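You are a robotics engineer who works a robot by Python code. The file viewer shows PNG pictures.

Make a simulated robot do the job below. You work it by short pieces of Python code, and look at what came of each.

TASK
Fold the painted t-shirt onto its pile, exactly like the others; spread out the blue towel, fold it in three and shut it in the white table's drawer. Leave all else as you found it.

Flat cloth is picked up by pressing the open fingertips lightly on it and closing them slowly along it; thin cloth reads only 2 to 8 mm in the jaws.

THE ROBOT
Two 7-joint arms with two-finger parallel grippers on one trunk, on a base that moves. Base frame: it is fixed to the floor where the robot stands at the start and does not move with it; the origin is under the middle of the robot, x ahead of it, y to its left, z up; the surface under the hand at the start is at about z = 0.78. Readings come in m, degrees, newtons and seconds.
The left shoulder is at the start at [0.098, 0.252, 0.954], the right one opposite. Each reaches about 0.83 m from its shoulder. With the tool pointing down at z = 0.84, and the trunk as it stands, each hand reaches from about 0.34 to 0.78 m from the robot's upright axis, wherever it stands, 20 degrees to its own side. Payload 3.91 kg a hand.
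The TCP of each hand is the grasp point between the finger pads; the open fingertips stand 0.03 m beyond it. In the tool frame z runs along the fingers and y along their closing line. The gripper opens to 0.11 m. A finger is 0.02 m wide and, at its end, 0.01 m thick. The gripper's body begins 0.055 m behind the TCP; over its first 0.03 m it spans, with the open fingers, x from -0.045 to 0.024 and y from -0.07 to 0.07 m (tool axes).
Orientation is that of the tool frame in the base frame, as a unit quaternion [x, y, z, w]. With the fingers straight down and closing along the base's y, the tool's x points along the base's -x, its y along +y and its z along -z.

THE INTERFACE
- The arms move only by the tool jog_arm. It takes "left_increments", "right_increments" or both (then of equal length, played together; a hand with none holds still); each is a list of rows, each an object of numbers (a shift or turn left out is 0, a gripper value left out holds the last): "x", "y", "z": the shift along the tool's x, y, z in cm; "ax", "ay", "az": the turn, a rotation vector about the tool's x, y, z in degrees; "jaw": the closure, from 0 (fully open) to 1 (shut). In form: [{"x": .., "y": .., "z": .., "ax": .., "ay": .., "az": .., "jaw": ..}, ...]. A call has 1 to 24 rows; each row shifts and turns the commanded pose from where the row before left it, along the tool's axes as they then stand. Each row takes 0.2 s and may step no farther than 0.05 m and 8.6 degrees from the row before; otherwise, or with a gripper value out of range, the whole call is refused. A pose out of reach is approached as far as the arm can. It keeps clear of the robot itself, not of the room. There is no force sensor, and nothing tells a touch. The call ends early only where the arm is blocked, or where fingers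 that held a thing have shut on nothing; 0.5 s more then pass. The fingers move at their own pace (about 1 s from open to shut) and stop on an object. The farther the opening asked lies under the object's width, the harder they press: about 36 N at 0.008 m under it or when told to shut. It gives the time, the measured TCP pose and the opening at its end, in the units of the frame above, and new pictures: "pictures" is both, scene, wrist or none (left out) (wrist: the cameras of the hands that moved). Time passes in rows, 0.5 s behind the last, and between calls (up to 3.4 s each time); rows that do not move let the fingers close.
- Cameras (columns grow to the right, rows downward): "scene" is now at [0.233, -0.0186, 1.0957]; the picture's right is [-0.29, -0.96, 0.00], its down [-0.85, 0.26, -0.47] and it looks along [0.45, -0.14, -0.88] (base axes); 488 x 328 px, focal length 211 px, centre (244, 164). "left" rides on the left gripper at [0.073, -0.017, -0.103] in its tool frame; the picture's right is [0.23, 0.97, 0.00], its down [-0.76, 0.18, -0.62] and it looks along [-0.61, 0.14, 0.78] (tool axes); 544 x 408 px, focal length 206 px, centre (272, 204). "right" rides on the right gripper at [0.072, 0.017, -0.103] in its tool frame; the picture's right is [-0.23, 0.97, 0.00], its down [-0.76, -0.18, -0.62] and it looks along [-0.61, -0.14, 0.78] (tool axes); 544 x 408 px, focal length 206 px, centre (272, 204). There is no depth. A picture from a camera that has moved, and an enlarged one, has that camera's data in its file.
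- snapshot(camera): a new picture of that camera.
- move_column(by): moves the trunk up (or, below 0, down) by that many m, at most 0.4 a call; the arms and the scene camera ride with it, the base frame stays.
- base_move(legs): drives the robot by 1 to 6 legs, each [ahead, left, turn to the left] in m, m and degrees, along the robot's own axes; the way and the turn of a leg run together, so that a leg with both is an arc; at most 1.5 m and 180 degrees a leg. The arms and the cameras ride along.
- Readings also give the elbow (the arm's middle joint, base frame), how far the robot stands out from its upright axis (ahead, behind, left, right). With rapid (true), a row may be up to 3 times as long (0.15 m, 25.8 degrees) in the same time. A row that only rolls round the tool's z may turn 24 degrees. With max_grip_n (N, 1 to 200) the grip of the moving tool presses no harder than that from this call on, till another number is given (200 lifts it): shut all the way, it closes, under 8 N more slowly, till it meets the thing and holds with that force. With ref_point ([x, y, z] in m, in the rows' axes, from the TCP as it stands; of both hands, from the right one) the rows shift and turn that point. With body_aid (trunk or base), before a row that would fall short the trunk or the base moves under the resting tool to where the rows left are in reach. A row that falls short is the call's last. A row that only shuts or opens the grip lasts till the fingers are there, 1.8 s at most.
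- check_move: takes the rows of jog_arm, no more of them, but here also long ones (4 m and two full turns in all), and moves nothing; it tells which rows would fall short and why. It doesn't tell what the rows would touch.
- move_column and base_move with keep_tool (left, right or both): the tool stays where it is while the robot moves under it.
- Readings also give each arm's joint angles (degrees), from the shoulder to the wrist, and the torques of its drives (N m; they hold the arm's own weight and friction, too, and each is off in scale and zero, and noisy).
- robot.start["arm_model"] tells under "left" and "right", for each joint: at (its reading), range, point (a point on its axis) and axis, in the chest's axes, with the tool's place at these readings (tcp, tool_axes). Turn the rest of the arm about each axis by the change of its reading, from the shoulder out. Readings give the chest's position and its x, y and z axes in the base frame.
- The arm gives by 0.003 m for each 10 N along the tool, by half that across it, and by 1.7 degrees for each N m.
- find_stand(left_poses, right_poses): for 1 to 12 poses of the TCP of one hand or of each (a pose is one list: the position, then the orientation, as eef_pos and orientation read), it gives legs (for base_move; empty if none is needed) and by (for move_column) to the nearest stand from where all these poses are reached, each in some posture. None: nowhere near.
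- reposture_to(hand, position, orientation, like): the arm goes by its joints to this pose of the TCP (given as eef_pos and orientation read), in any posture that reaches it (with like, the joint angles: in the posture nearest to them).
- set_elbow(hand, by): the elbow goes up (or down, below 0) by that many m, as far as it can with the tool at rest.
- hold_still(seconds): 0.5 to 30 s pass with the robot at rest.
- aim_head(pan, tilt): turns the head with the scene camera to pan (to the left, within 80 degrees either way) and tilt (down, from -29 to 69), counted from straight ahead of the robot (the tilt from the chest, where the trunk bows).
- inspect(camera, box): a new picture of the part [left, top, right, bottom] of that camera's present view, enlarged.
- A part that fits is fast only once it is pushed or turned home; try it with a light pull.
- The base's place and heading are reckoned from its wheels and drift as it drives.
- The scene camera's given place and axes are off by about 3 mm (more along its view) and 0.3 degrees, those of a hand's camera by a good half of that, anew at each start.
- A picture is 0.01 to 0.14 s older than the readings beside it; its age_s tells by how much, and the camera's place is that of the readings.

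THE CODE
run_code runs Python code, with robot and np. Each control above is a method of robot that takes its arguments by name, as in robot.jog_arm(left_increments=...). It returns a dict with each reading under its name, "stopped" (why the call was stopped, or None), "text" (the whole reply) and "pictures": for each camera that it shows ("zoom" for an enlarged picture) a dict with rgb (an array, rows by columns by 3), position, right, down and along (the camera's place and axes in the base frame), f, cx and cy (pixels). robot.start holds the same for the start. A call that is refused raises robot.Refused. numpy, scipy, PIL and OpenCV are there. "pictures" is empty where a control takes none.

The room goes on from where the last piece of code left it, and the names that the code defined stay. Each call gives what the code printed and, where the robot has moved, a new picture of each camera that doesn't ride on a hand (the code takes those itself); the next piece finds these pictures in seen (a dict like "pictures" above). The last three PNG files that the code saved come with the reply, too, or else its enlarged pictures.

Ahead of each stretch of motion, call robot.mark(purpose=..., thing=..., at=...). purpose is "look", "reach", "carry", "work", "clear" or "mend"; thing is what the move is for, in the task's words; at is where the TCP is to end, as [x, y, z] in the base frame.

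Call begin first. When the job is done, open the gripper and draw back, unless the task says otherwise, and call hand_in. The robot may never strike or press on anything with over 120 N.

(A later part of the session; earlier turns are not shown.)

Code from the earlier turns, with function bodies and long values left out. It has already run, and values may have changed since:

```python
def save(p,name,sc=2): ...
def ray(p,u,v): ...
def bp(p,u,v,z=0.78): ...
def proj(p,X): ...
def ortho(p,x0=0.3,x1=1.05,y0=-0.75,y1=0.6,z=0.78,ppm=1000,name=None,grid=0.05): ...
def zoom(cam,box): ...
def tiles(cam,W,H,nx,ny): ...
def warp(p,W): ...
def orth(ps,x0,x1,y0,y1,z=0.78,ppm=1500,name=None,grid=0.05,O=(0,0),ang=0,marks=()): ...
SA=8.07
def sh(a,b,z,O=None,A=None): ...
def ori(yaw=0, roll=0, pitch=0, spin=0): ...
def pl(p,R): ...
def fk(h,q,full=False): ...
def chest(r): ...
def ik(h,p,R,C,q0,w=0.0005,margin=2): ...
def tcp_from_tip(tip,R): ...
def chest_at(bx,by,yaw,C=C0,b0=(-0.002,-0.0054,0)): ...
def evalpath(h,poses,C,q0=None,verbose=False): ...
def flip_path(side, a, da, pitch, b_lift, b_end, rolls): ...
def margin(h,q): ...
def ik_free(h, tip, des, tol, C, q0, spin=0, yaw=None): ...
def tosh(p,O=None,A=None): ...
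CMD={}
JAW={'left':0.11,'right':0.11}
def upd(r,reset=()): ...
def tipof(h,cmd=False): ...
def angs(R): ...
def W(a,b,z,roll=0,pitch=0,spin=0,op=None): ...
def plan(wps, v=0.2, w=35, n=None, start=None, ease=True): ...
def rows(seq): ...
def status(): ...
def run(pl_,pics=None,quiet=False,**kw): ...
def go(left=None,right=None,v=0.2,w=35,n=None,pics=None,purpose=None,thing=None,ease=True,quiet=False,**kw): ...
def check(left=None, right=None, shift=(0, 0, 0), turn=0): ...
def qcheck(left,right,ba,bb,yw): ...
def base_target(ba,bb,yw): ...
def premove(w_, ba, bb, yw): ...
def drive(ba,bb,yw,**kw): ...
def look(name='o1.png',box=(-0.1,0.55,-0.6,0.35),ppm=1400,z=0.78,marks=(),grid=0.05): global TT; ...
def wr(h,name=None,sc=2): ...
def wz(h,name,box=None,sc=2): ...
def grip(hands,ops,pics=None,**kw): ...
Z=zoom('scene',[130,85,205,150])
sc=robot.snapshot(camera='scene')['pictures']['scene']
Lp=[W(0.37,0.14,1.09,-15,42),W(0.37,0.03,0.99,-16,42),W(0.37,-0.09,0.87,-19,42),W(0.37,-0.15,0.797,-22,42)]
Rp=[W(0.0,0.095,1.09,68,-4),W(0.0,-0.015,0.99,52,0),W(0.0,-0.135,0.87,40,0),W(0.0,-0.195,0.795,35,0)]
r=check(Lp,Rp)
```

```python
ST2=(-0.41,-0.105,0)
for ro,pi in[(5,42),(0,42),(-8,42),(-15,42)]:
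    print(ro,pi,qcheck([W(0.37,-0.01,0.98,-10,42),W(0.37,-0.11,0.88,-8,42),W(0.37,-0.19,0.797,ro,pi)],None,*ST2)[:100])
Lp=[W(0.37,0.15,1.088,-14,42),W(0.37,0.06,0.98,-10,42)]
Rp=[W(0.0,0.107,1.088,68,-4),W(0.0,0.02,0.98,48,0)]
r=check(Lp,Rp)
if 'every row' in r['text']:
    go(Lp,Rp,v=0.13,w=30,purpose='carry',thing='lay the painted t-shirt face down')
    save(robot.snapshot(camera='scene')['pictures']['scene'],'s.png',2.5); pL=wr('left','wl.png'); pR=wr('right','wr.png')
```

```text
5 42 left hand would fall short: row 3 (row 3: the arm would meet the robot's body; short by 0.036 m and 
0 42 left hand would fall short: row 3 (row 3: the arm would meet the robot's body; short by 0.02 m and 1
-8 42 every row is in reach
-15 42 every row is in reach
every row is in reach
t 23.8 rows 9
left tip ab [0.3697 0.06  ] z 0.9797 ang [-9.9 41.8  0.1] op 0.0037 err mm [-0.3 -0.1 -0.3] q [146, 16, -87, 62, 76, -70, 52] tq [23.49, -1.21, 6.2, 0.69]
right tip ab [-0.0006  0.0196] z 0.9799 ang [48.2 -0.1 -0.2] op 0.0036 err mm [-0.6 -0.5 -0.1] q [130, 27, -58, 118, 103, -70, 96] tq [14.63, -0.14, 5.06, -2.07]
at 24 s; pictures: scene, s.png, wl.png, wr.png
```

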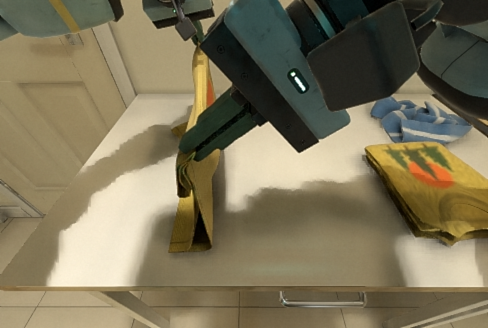

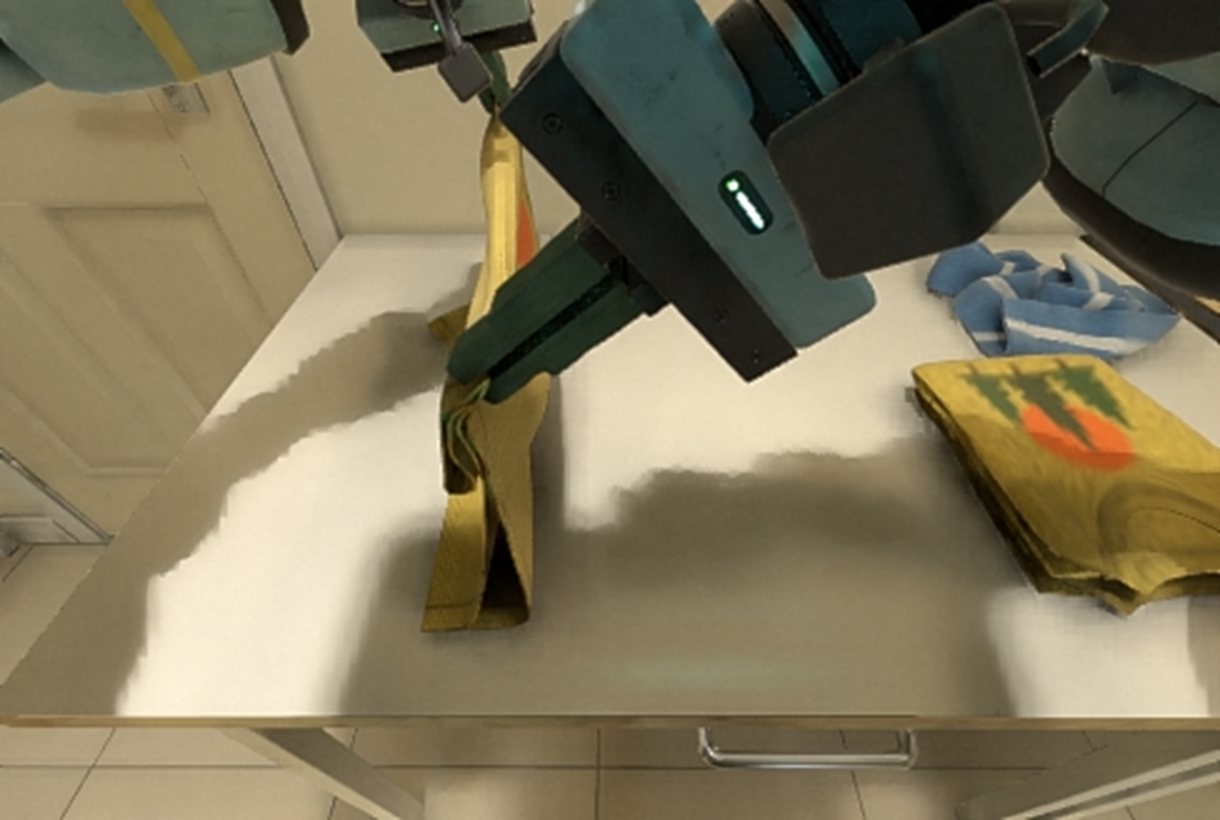

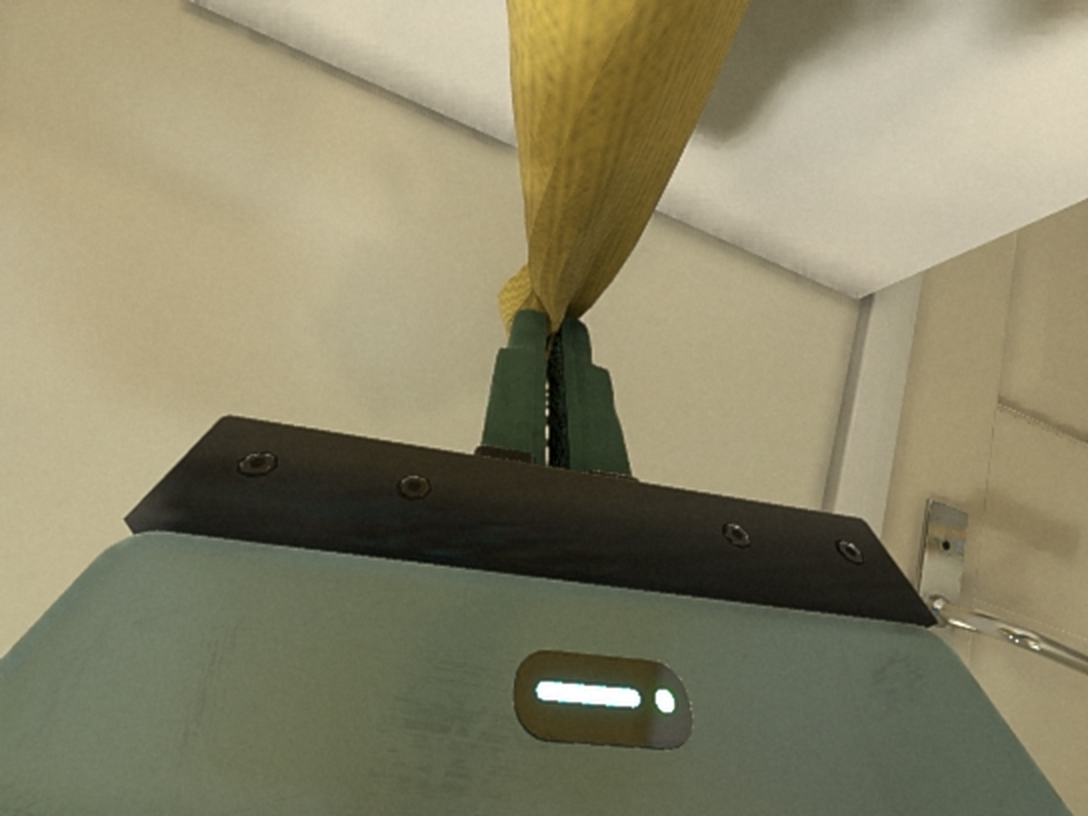

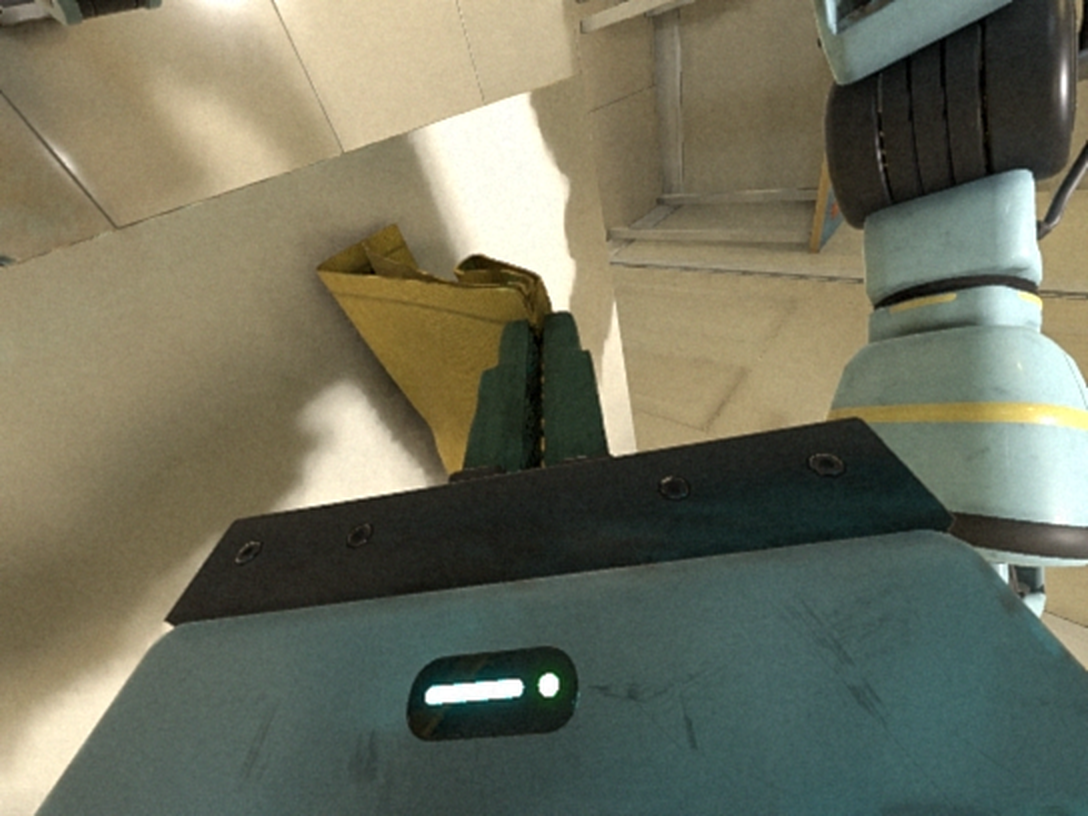

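```python
sc=robot.snapshot(camera='scene')['pictures']['scene']
print('hem corner',tosh(bp(sc,169,252.3,0.782)),'sleeve tip',tosh(bp(sc,171.5,129.5,0.782)))
robot.mark(purpose='carry',thing='lay the painted t-shirt face down',at=[round(float(x),3) for x in tcp_from_tip(*W(0.37,-0.012,0.98,-10,42)[:2])])
r=drive(*ST2)
sc=r['pictures']['scene']; save(sc,'s.png',2.5)
look(box=(-0.1,0.5,-0.55,0.3))
```

```text
hem corner [-0.01839829  0.08551301] sleeve tip [0.30903294 0.16250594]
leg [ 0.001 -0.071 -0.03 ] None [0.0778, -0.0937, 8.3] [-0.406 -0.105] [0.79, 0.32, 0.39, 0.46]
left tip ab [ 0.3693 -0.0129] z 0.9798 ang [-10.1  41.8  -0.1] op 0.0037 err mm [0. 0. 0.] q [146, 16, -87, 62, 76, -70, 52] tq [23.72, -0.57, 6.49, 0.84]
right tip ab [-0.001 -0.053] z 0.9800 ang [48.1 -0.  -0.3] op 0.0036 err mm [0. 0. 0.] q [130, 27, -58, 118, 103, -70, 96] tq [15.14, -0.1, 5.13, -1.97]
at 27 s; pictures: scene, s.png, o1.png
```

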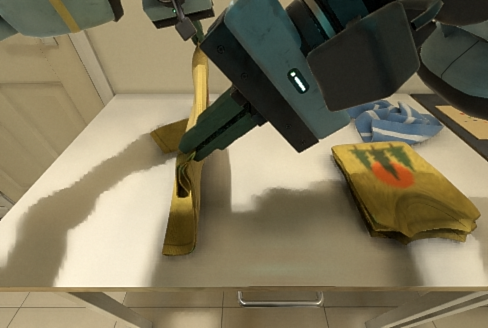

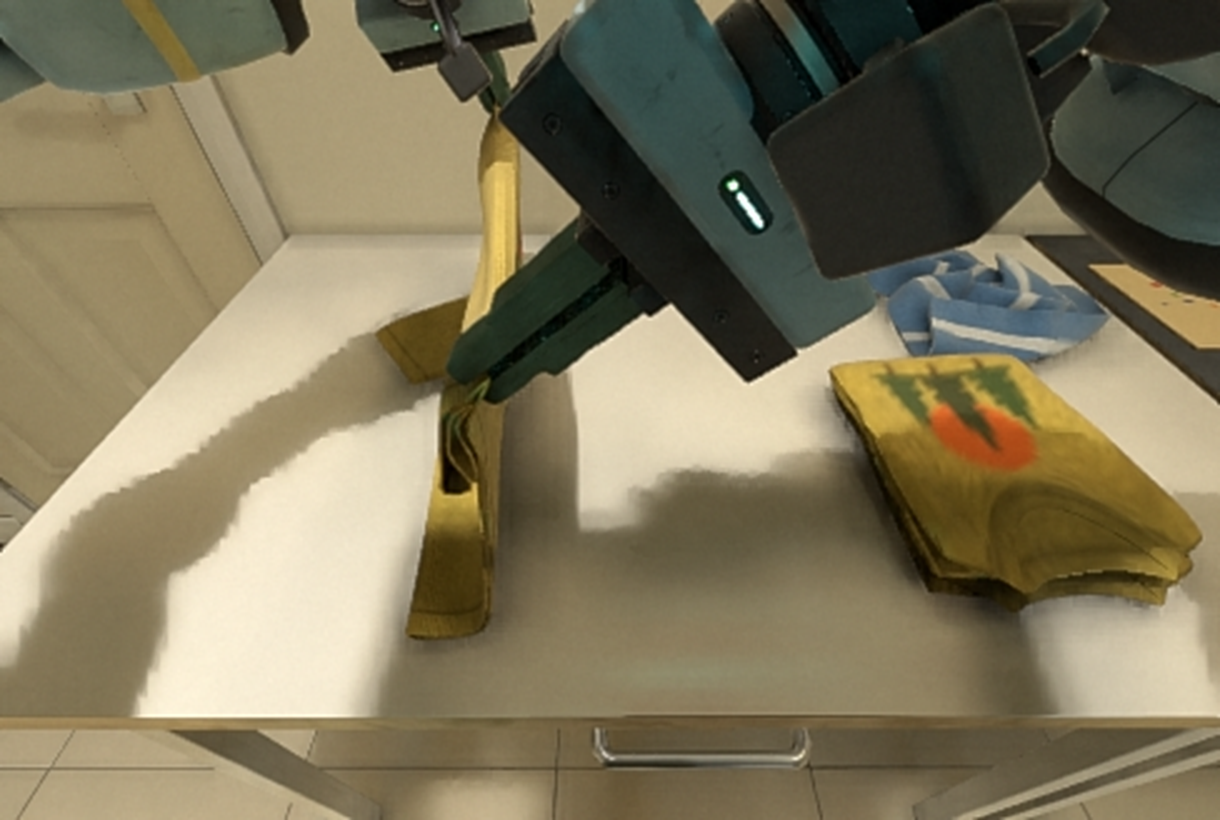

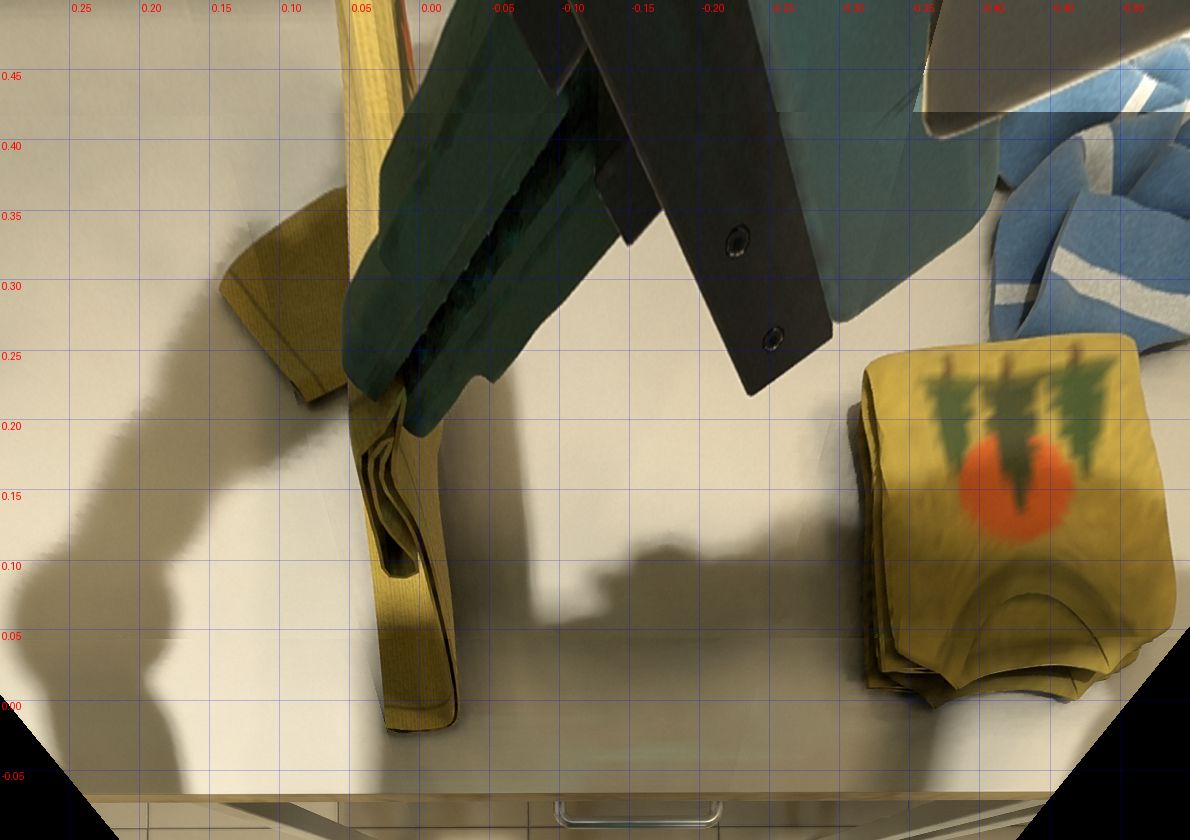

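```python
PILE_T=TT
Lp=[W(0.37,-0.06,0.922,-9,42),W(0.37,-0.14,0.85,-8,42),W(0.37,-0.19,0.795,-7,42)]
Rp=[W(0.0,-0.098,0.922,40,0),W(0.0,-0.175,0.85,29,0),W(0.0,-0.222,0.792,20,0)]
r=check(Lp,Rp)
if 'every row' in r['text']:
    go(Lp,Rp,v=0.11,w=30,purpose='carry',thing='lay the painted t-shirt face down')
    look(box=(-0.1,0.5,-0.45,0.25),ppm=1600); pL=wr('left','wl.png'); pR=wr('right','wr.png')
```

```text
every row is in reach
t 30.3 rows 13
left tip ab [ 0.3692 -0.1906] z 0.7950 ang [-7.  41.9  0.1] op 0.0037 err mm [-0.7 -0.7  0. ] q [131, -11, -95, 42, 63, -60, 65] tq [23.15, -0.26, 3.77, 0.27]
right tip ab [-0.    -0.222] z 0.7914 ang [20.1  0.   0.1] op 0.0036 err mm [-0.   0.  -0.6] q [119, 49, -70, 131, 96, -84, 82] tq [12.58, 0.73, 4.63, -0.75]
at 31 s; pictures: scene, o1.png, wl.png, wr.png
```

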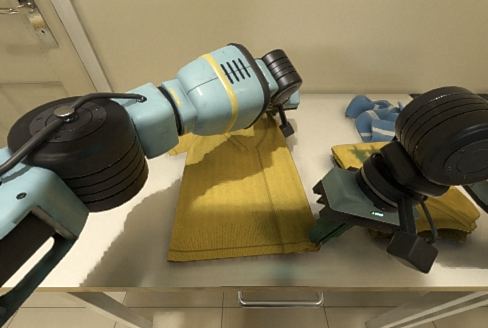

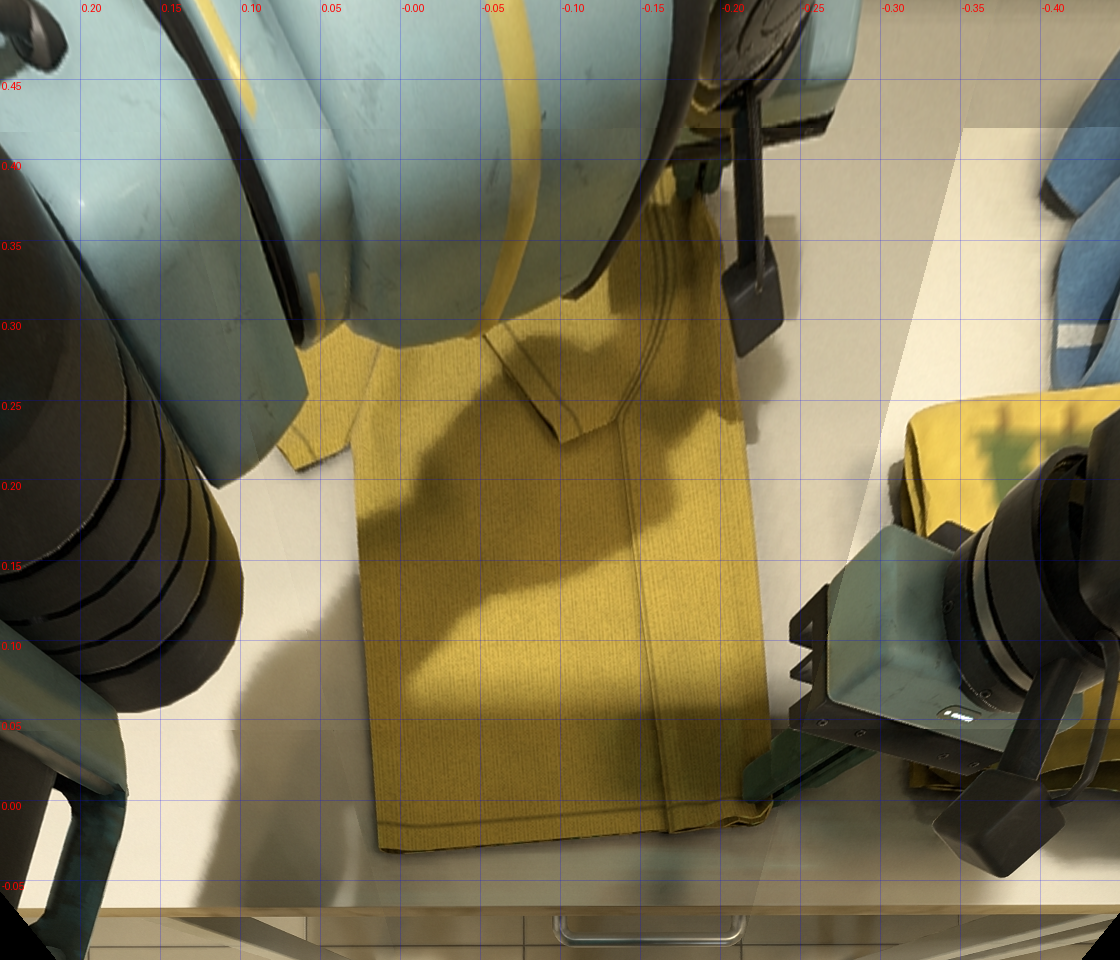

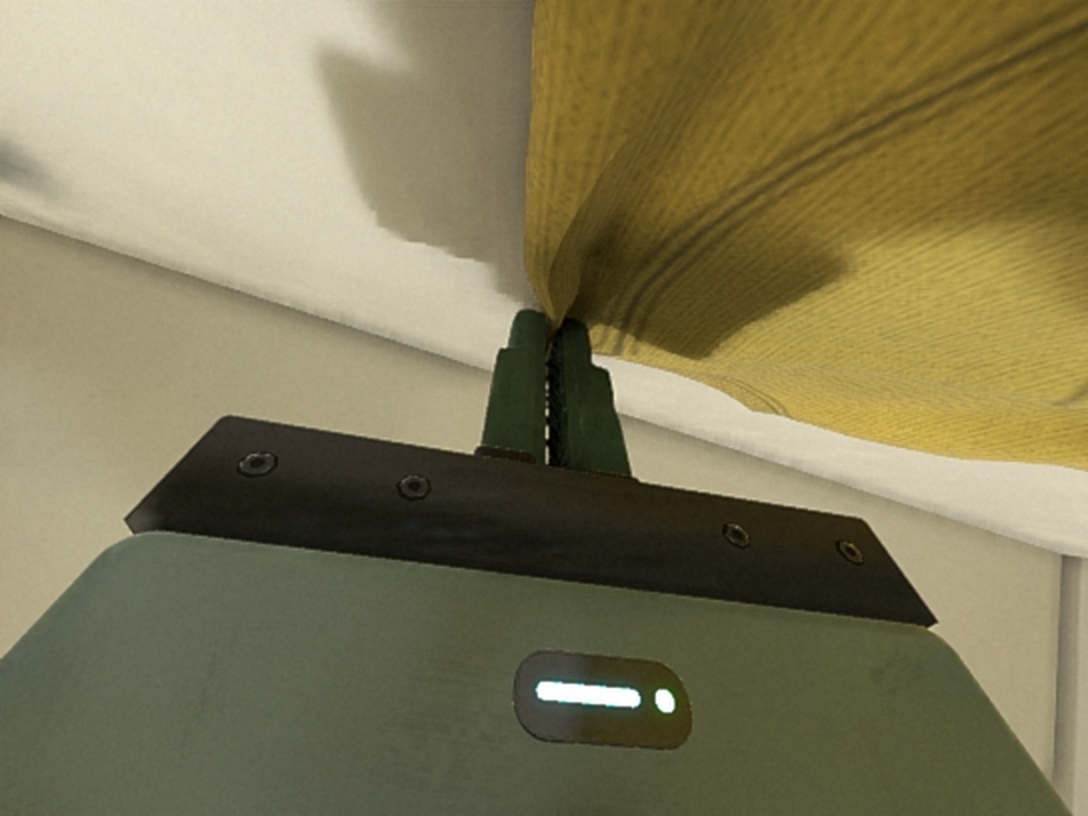

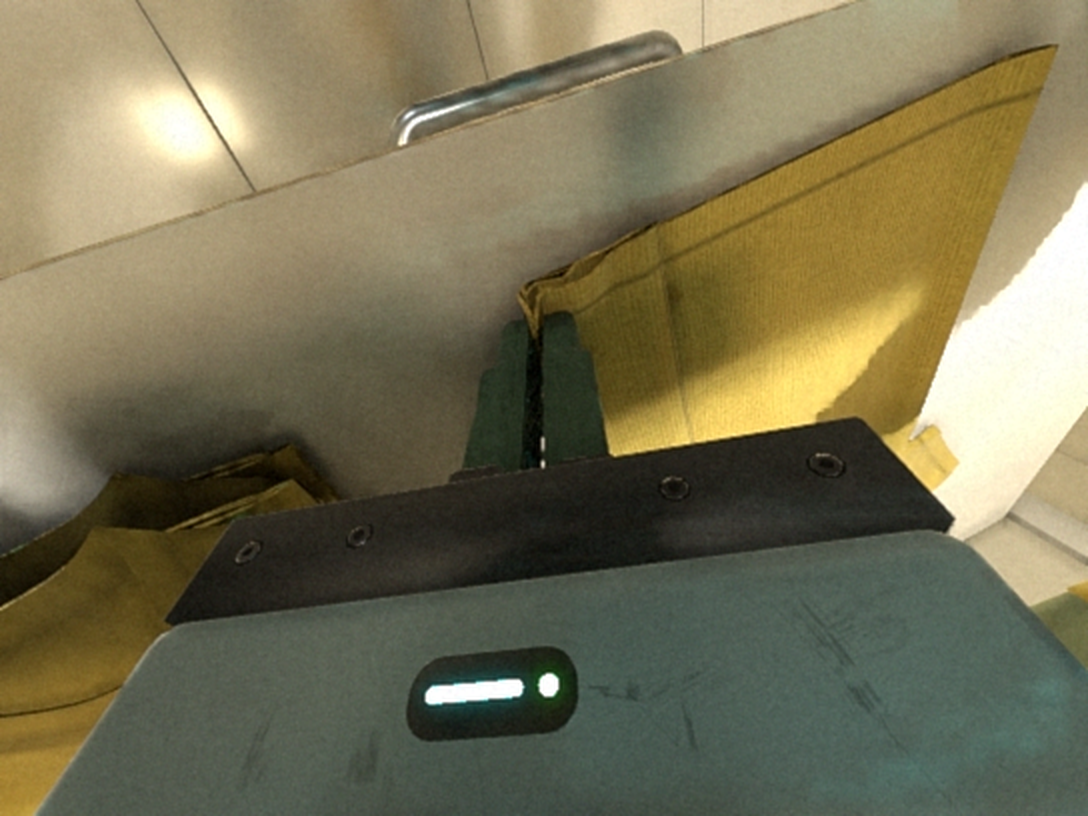

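```python
robot.mark(purpose='clear',thing='painted t-shirt, first side folded',at=[round(float(x),3) for x in CMD['left'][0]+[0,0,0.05]])
grip(['left','right'],[0.024],quiet=True)
Lp=[W(0.367,-0.193,0.83,-7,42,0,0.028),W(0.33,-0.08,0.88,-3,32),W(0.27,0.09,0.87,0,15,0,0.035)]
Rp=[W(0.0,-0.228,0.83,18,0,0,0.028),W(0.0,-0.225,0.86,10,0),W(0.0,-0.20,0.88,0,0,0,0.035)]
r=check(Lp,Rp)
if 'every row' in r['text']:
    go(Lp,Rp,v=0.18,w=35,purpose='reach',thing='painted t-shirt (other sleeve and hem corner)')
    look(box=(-0.1,0.5,-0.45,0.25),ppm=1600); pL=wr('left','wl.png'); pR=wr('right','wr.png')
```

```text
every row is in reach
t 35.0 rows 11
left tip ab [0.27   0.0892] z 0.8694 ang [ 0.1 14.9 -0.1] op 0.0337 err mm [ 0.1 -0.8 -0.6] q [135, 30, -79, 76, 81, -96, 45] tq [22.34, -1.81, 6.3, 1.54]
right tip ab [ 0.0004 -0.1998] z 0.8798 ang [-0. -0. -0.] op 0.0337 err mm [ 0.3  0.2 -0.2] q [141, 30, -76, 119, 110, -102, 92] tq [13.72, -0.09, 4.84, -2.4]
at 35 s; pictures: scene, o1.png, wl.png, wr.png
```

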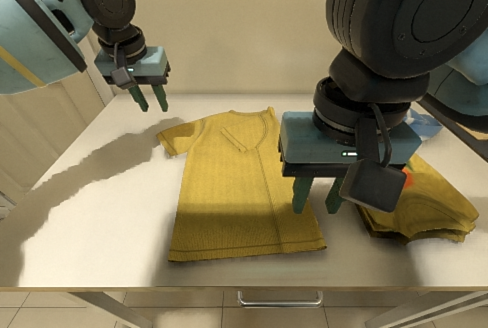

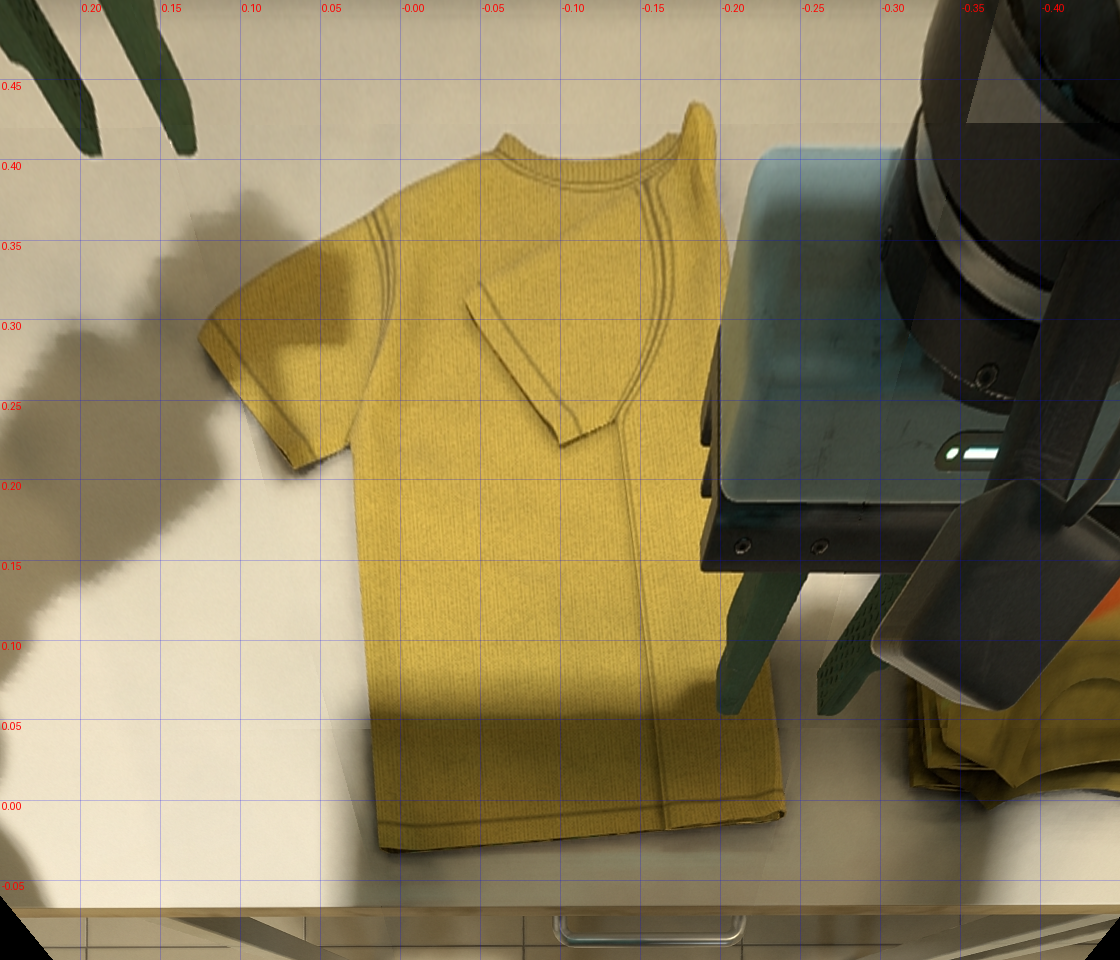

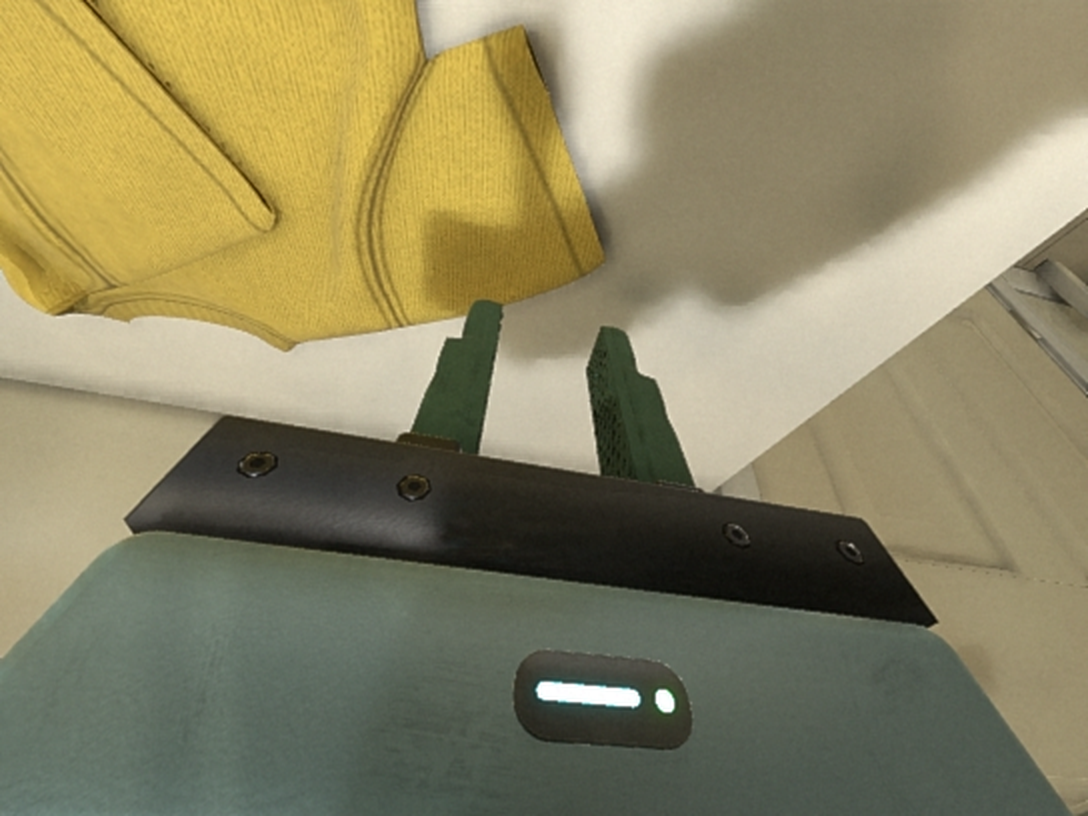

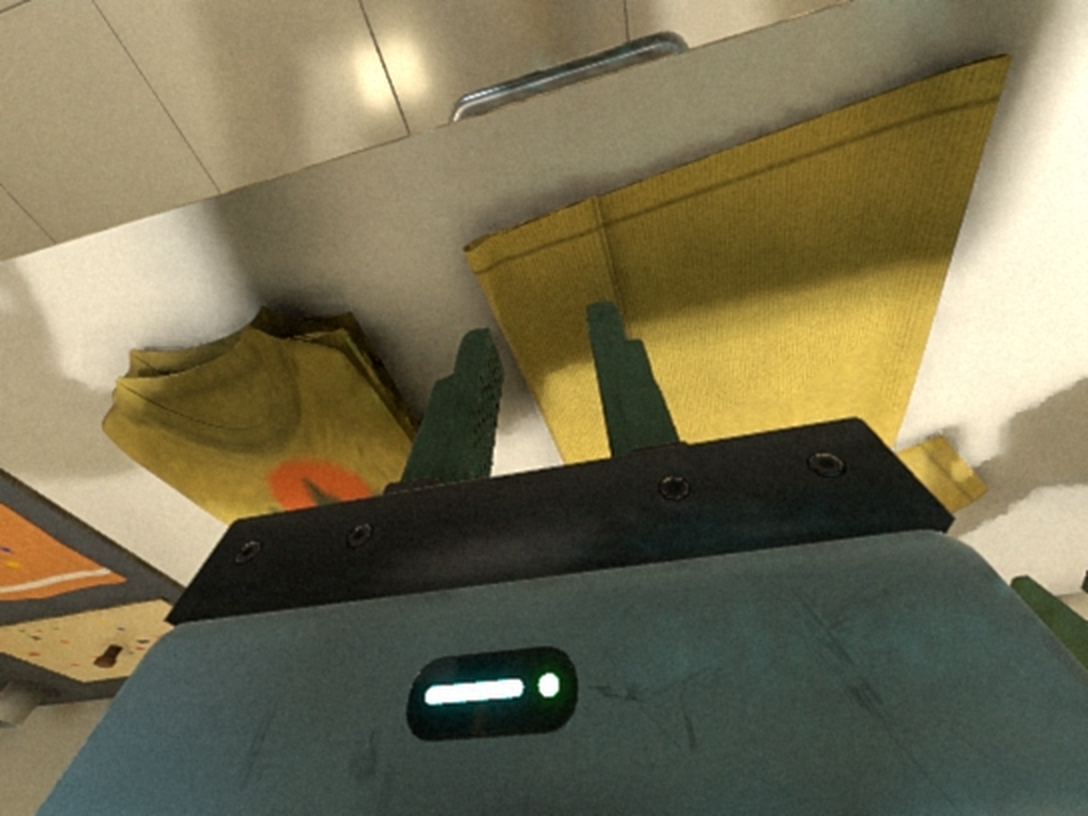

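```python
O2=sh(-0.019,-0.152,0)[:2]; A2=SA+4.6
def W2(a,b,z,roll=0,pitch=0,spin=0,op=None): return (sh(a,b,z,O2,A2),ori(A2,roll,pitch,spin),op)
orth(pL,0.18,0.48,-0.12,0.3,z=0.783,ppm=2500,name='o1.png',O=O2,ang=A2,grid=0.02)
orth(pR,-0.06,0.12,-0.15,0.22,z=0.783,ppm=2500,name='o2.png',O=O2,ang=A2,grid=0.02)
Z=zoom('scene',[230,90,300,140]); save(Z,'z1.png',2)
Lp=[W2(0.318,0.235,0.80,0,10),W2(0.318,0.235,0.78,0,10),W2(0.318,0.19,0.845,5,15),W2(0.318,0.09,0.88,10,25),W2(0.318,0.0,0.845,12,30),W2(0.318,-0.038,0.80,15,33)]
Rp=[W2(0.02,0.155,0.80),W2(0.02,0.155,0.78),W2(0.02,0.127,0.808,10),W2(0.02,0.09,0.825,25),W2(0.02,0.057,0.812,38),W2(0.02,0.043,0.795,45)]
r=check(Lp,Rp)
```

```text
left hand would fall short: row 6 (row 6: the arm would meet the robot's body; short by 0.03 m and 2.0 degrees; no clear posture reaches the last pose from here; it does with the base 0.0 m ahead and -0.1 to the left; it does with the tool turned by [-13.0, -1.0, -8.0] degrees about the base axes; with body_aid the robot looks for a place from which the rows are in reach)
at 35 s; pictures: scene, o1.png, o2.png, z1.png
```

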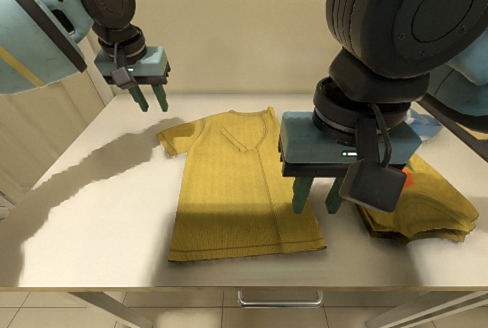

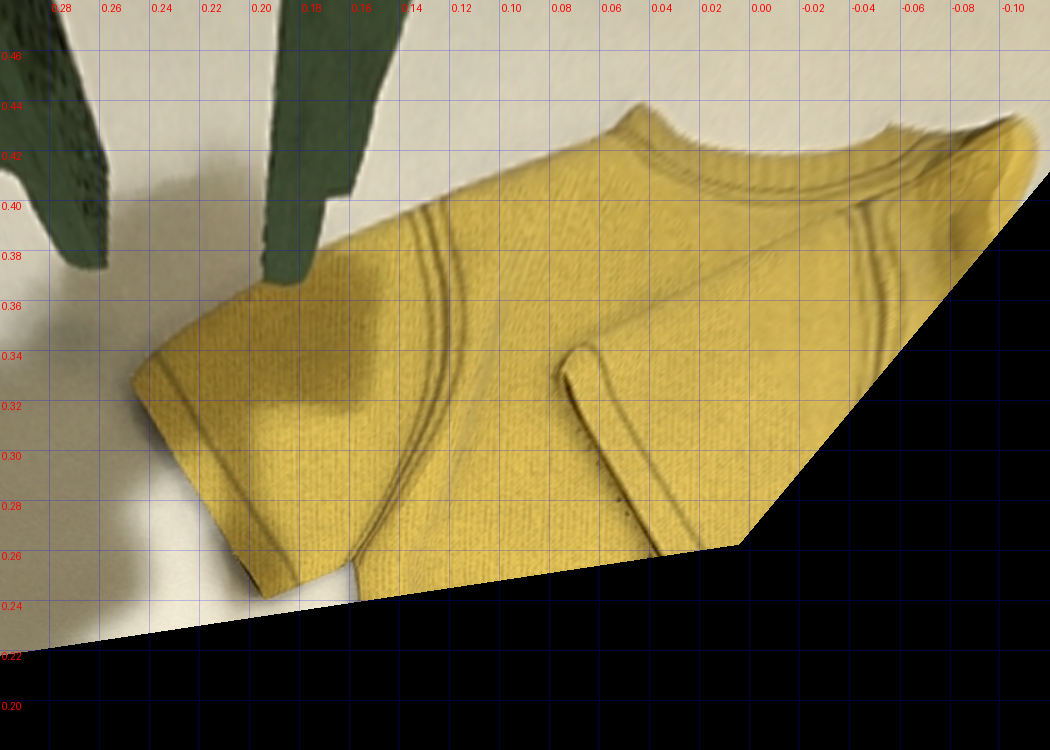

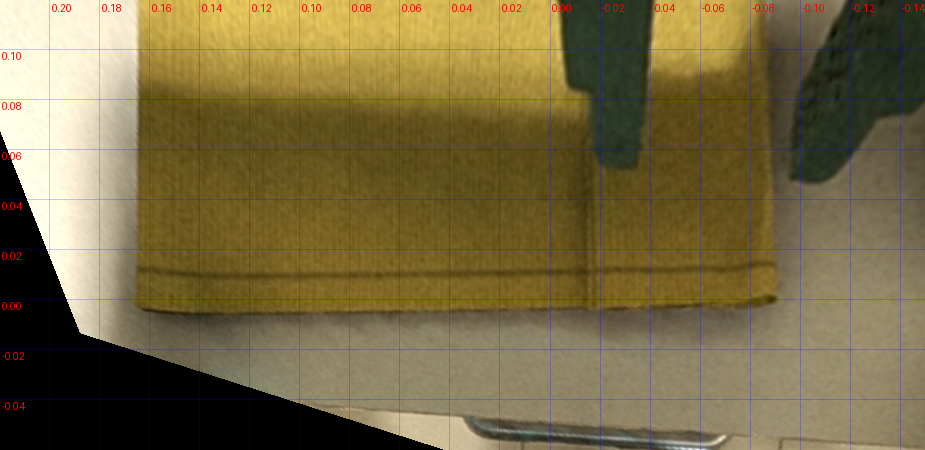

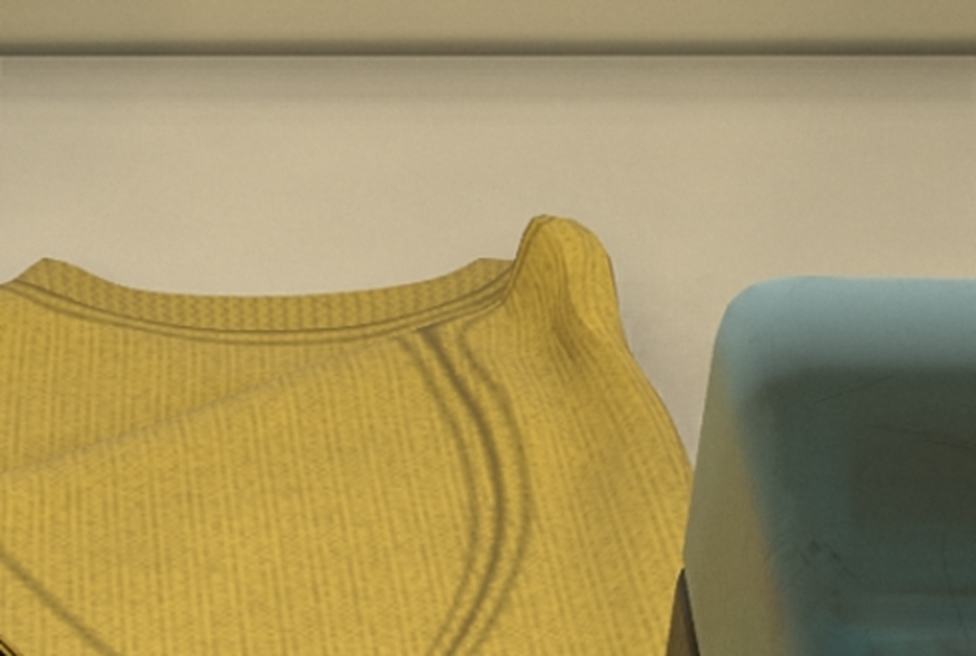

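```python
Lf=[W2(0.318,0.215,0.79,0,10),W2(0.318,0.178,0.845,3,15),W2(0.318,0.085,0.88,5,25),W2(0.318,-0.005,0.845,3,32),W2(0.318,-0.045,0.80,2,35)]
Rf=[W2(0.018,0.14,0.79),W2(0.018,0.127,0.808,10),W2(0.018,0.09,0.825,25),W2(0.018,0.057,0.812,38),W2(0.018,0.042,0.795,45)]
Lp=[W2(0.318,0.229,0.84,0,11),W2(0.318,0.2305,0.80,0,10),W2(0.318,0.2305,0.7785,0,10)]
Rp=[W2(0.018,0.135,0.84),W2(0.018,0.1555,0.80),W2(0.018,0.1555,0.7785)]
r=check(Lp+Lf,Rp+Rf)
if 'every row' in r['text']:
    go(Lp,Rp,v=0.14,purpose='reach',thing='painted t-shirt (other sleeve and hem corner)')
    wz('left','wl.png'); wz('right','wr.png')
```

```text
every row is in reach
t 37.7 rows 11
left tip ab [0.2795 0.1028] z 0.7818 ang [ 0.4 10.2  4.5] op 0.0337 err mm [ 0.1 -0.4  3.3] q [127, 29, -80, 71, 79, -92, 46] tq [18.81, -1.06, 4.7, 2.7]
right tip ab [-0.0135  0.0046] z 0.7810 ang [0.1 0.1 4.7] op 0.0335 err mm [-0.   0.2  2.5] q [135, -4, -88, 97, 97, -90, 96] tq [13.59, 0.21, 4.77, -1.32]
at 38 s; pictures: scene, wl.png, wr.png
```

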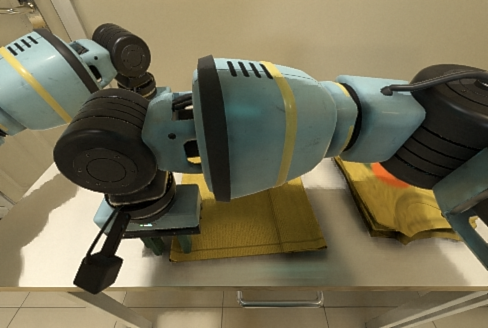

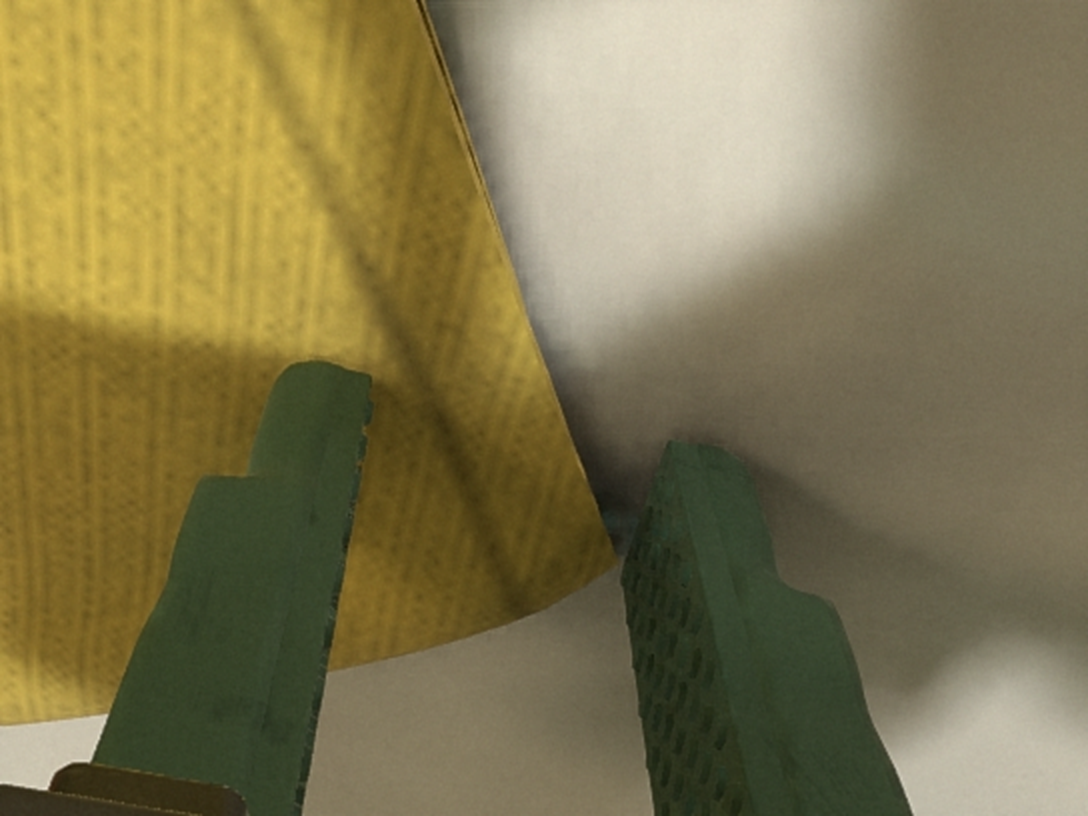

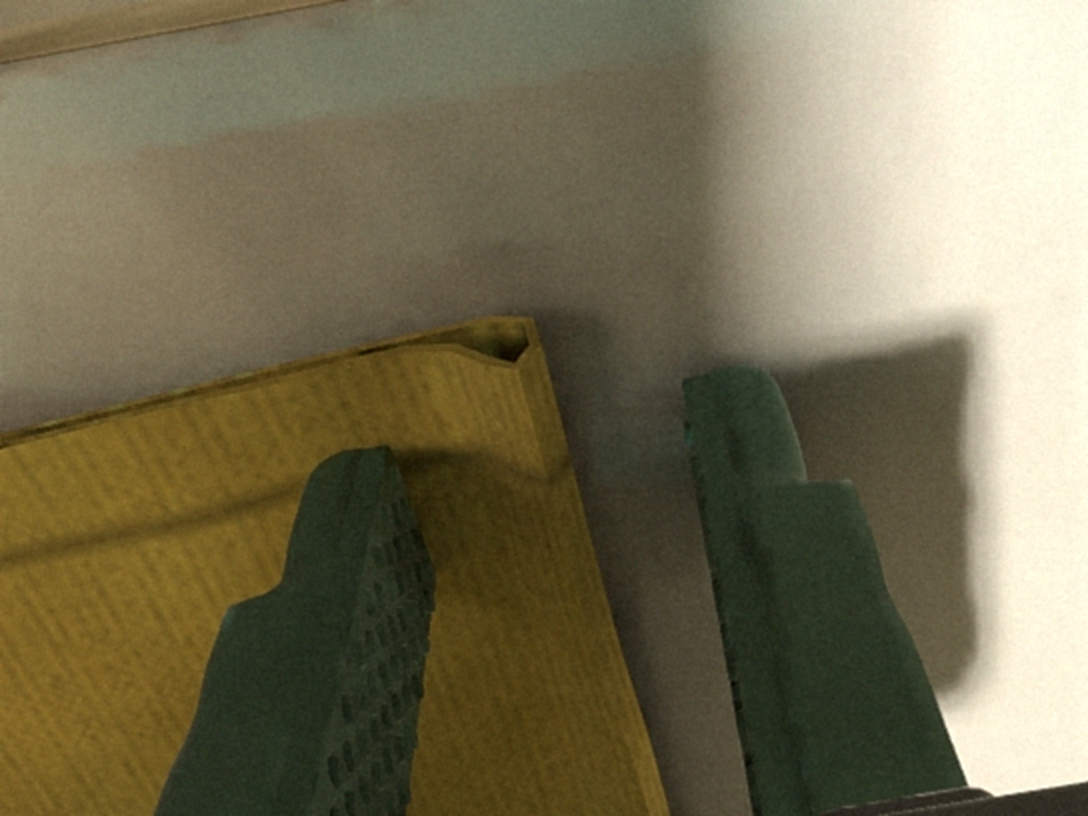

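```python
go([W2(0.318,0.215,0.7785,0,10,0,0.0)],[W2(0.018,0.140,0.7785,0,0,0,0.0)],n=5,ease=False,purpose='work',thing='pinch sleeve and hem corner of the painted t-shirt')
wz('left','wl.png'); wz('right','wr.png')
```

```text
t 39.1 rows 5
left tip ab [0.2803 0.0886] z 0.7819 ang [ 0.6 10.1  4.5] op 0.0019 err mm [-0.5  0.7  3.4] q [127, 27, -80, 70, 79, -92, 47] tq [20.06, -2.55, 4.89, 2.53]
right tip ab [-0.0122 -0.0099] z 0.7809 ang [-0.   0.3  4.8] op 0.0022 err mm [-0.1  1.1  2.4] q [135, -2, -88, 99, 97, -91, 97] tq [13.37, 0.99, 4.02, -1.16]
at 39 s; pictures: scene, wl.png, wr.png
```

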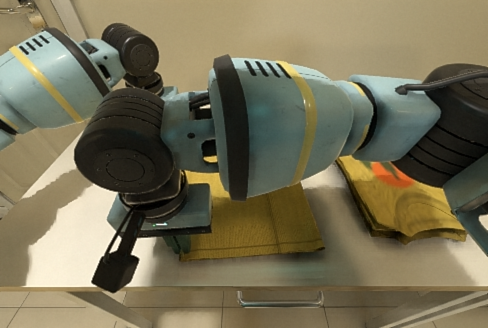

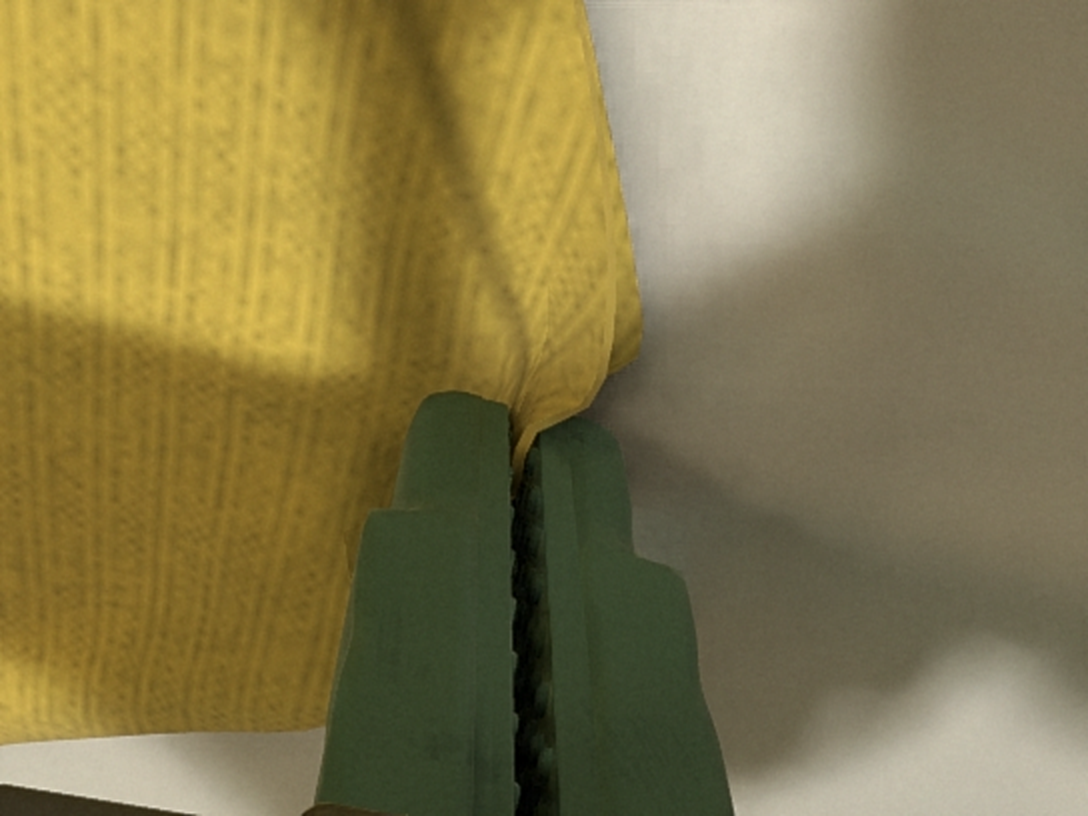

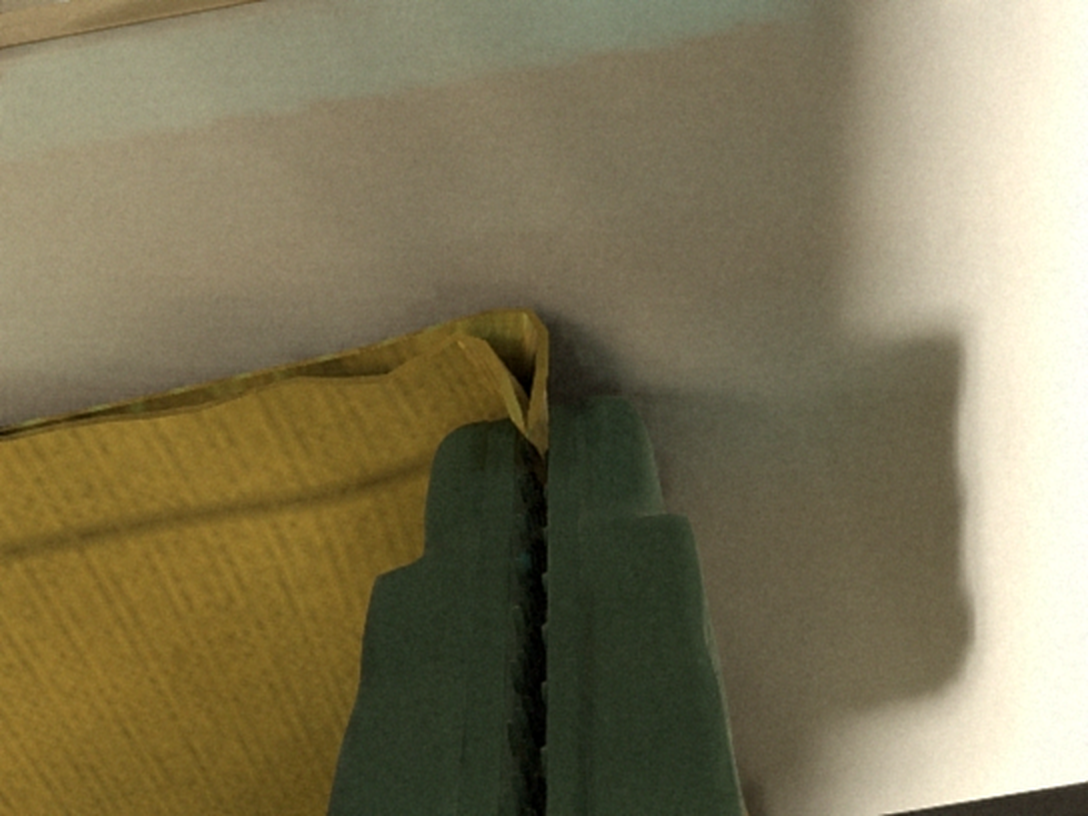

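```python
Lf=[W2(0.318,0.21,0.80,0,11),W2(0.318,0.172,0.85,3,15),W2(0.318,0.085,0.885,5,25),W2(0.318,-0.015,0.842,3,33)]
Rf=[W2(0.018,0.138,0.792,3),W2(0.018,0.124,0.812,12),W2(0.018,0.09,0.827,28),W2(0.018,0.054,0.812,42)]
go(Lf,Rf,v=0.12,w=30,purpose='work',thing='fold the second side of the painted t-shirt in')
look(box=(-0.1,0.5,-0.45,0.25),ppm=1600); pL=wr('left','wl.png'); pR=wr('right','wr.png')
```

```text
t 42.2 rows 13
left tip ab [ 0.2987 -0.1427] z 0.8416 ang [ 5.8 32.7  5.1] op 0.0019 err mm [-0.3 -1.3 -0.4] q [135, -3, -87, 60, 62, -86, 67] tq [22.49, -0.31, 5.98, 0.61]
right tip ab [-0.0051 -0.0967] z 0.8121 ang [42.  -3.   3.2] op 0.0022 err mm [0.3 0.1 0.1] q [116, 38, -72, 128, 93, -62, 83] tq [14.05, -0.08, 5.1, -0.07]
at 43 s; pictures: scene, o1.png, wl.png, wr.png
```

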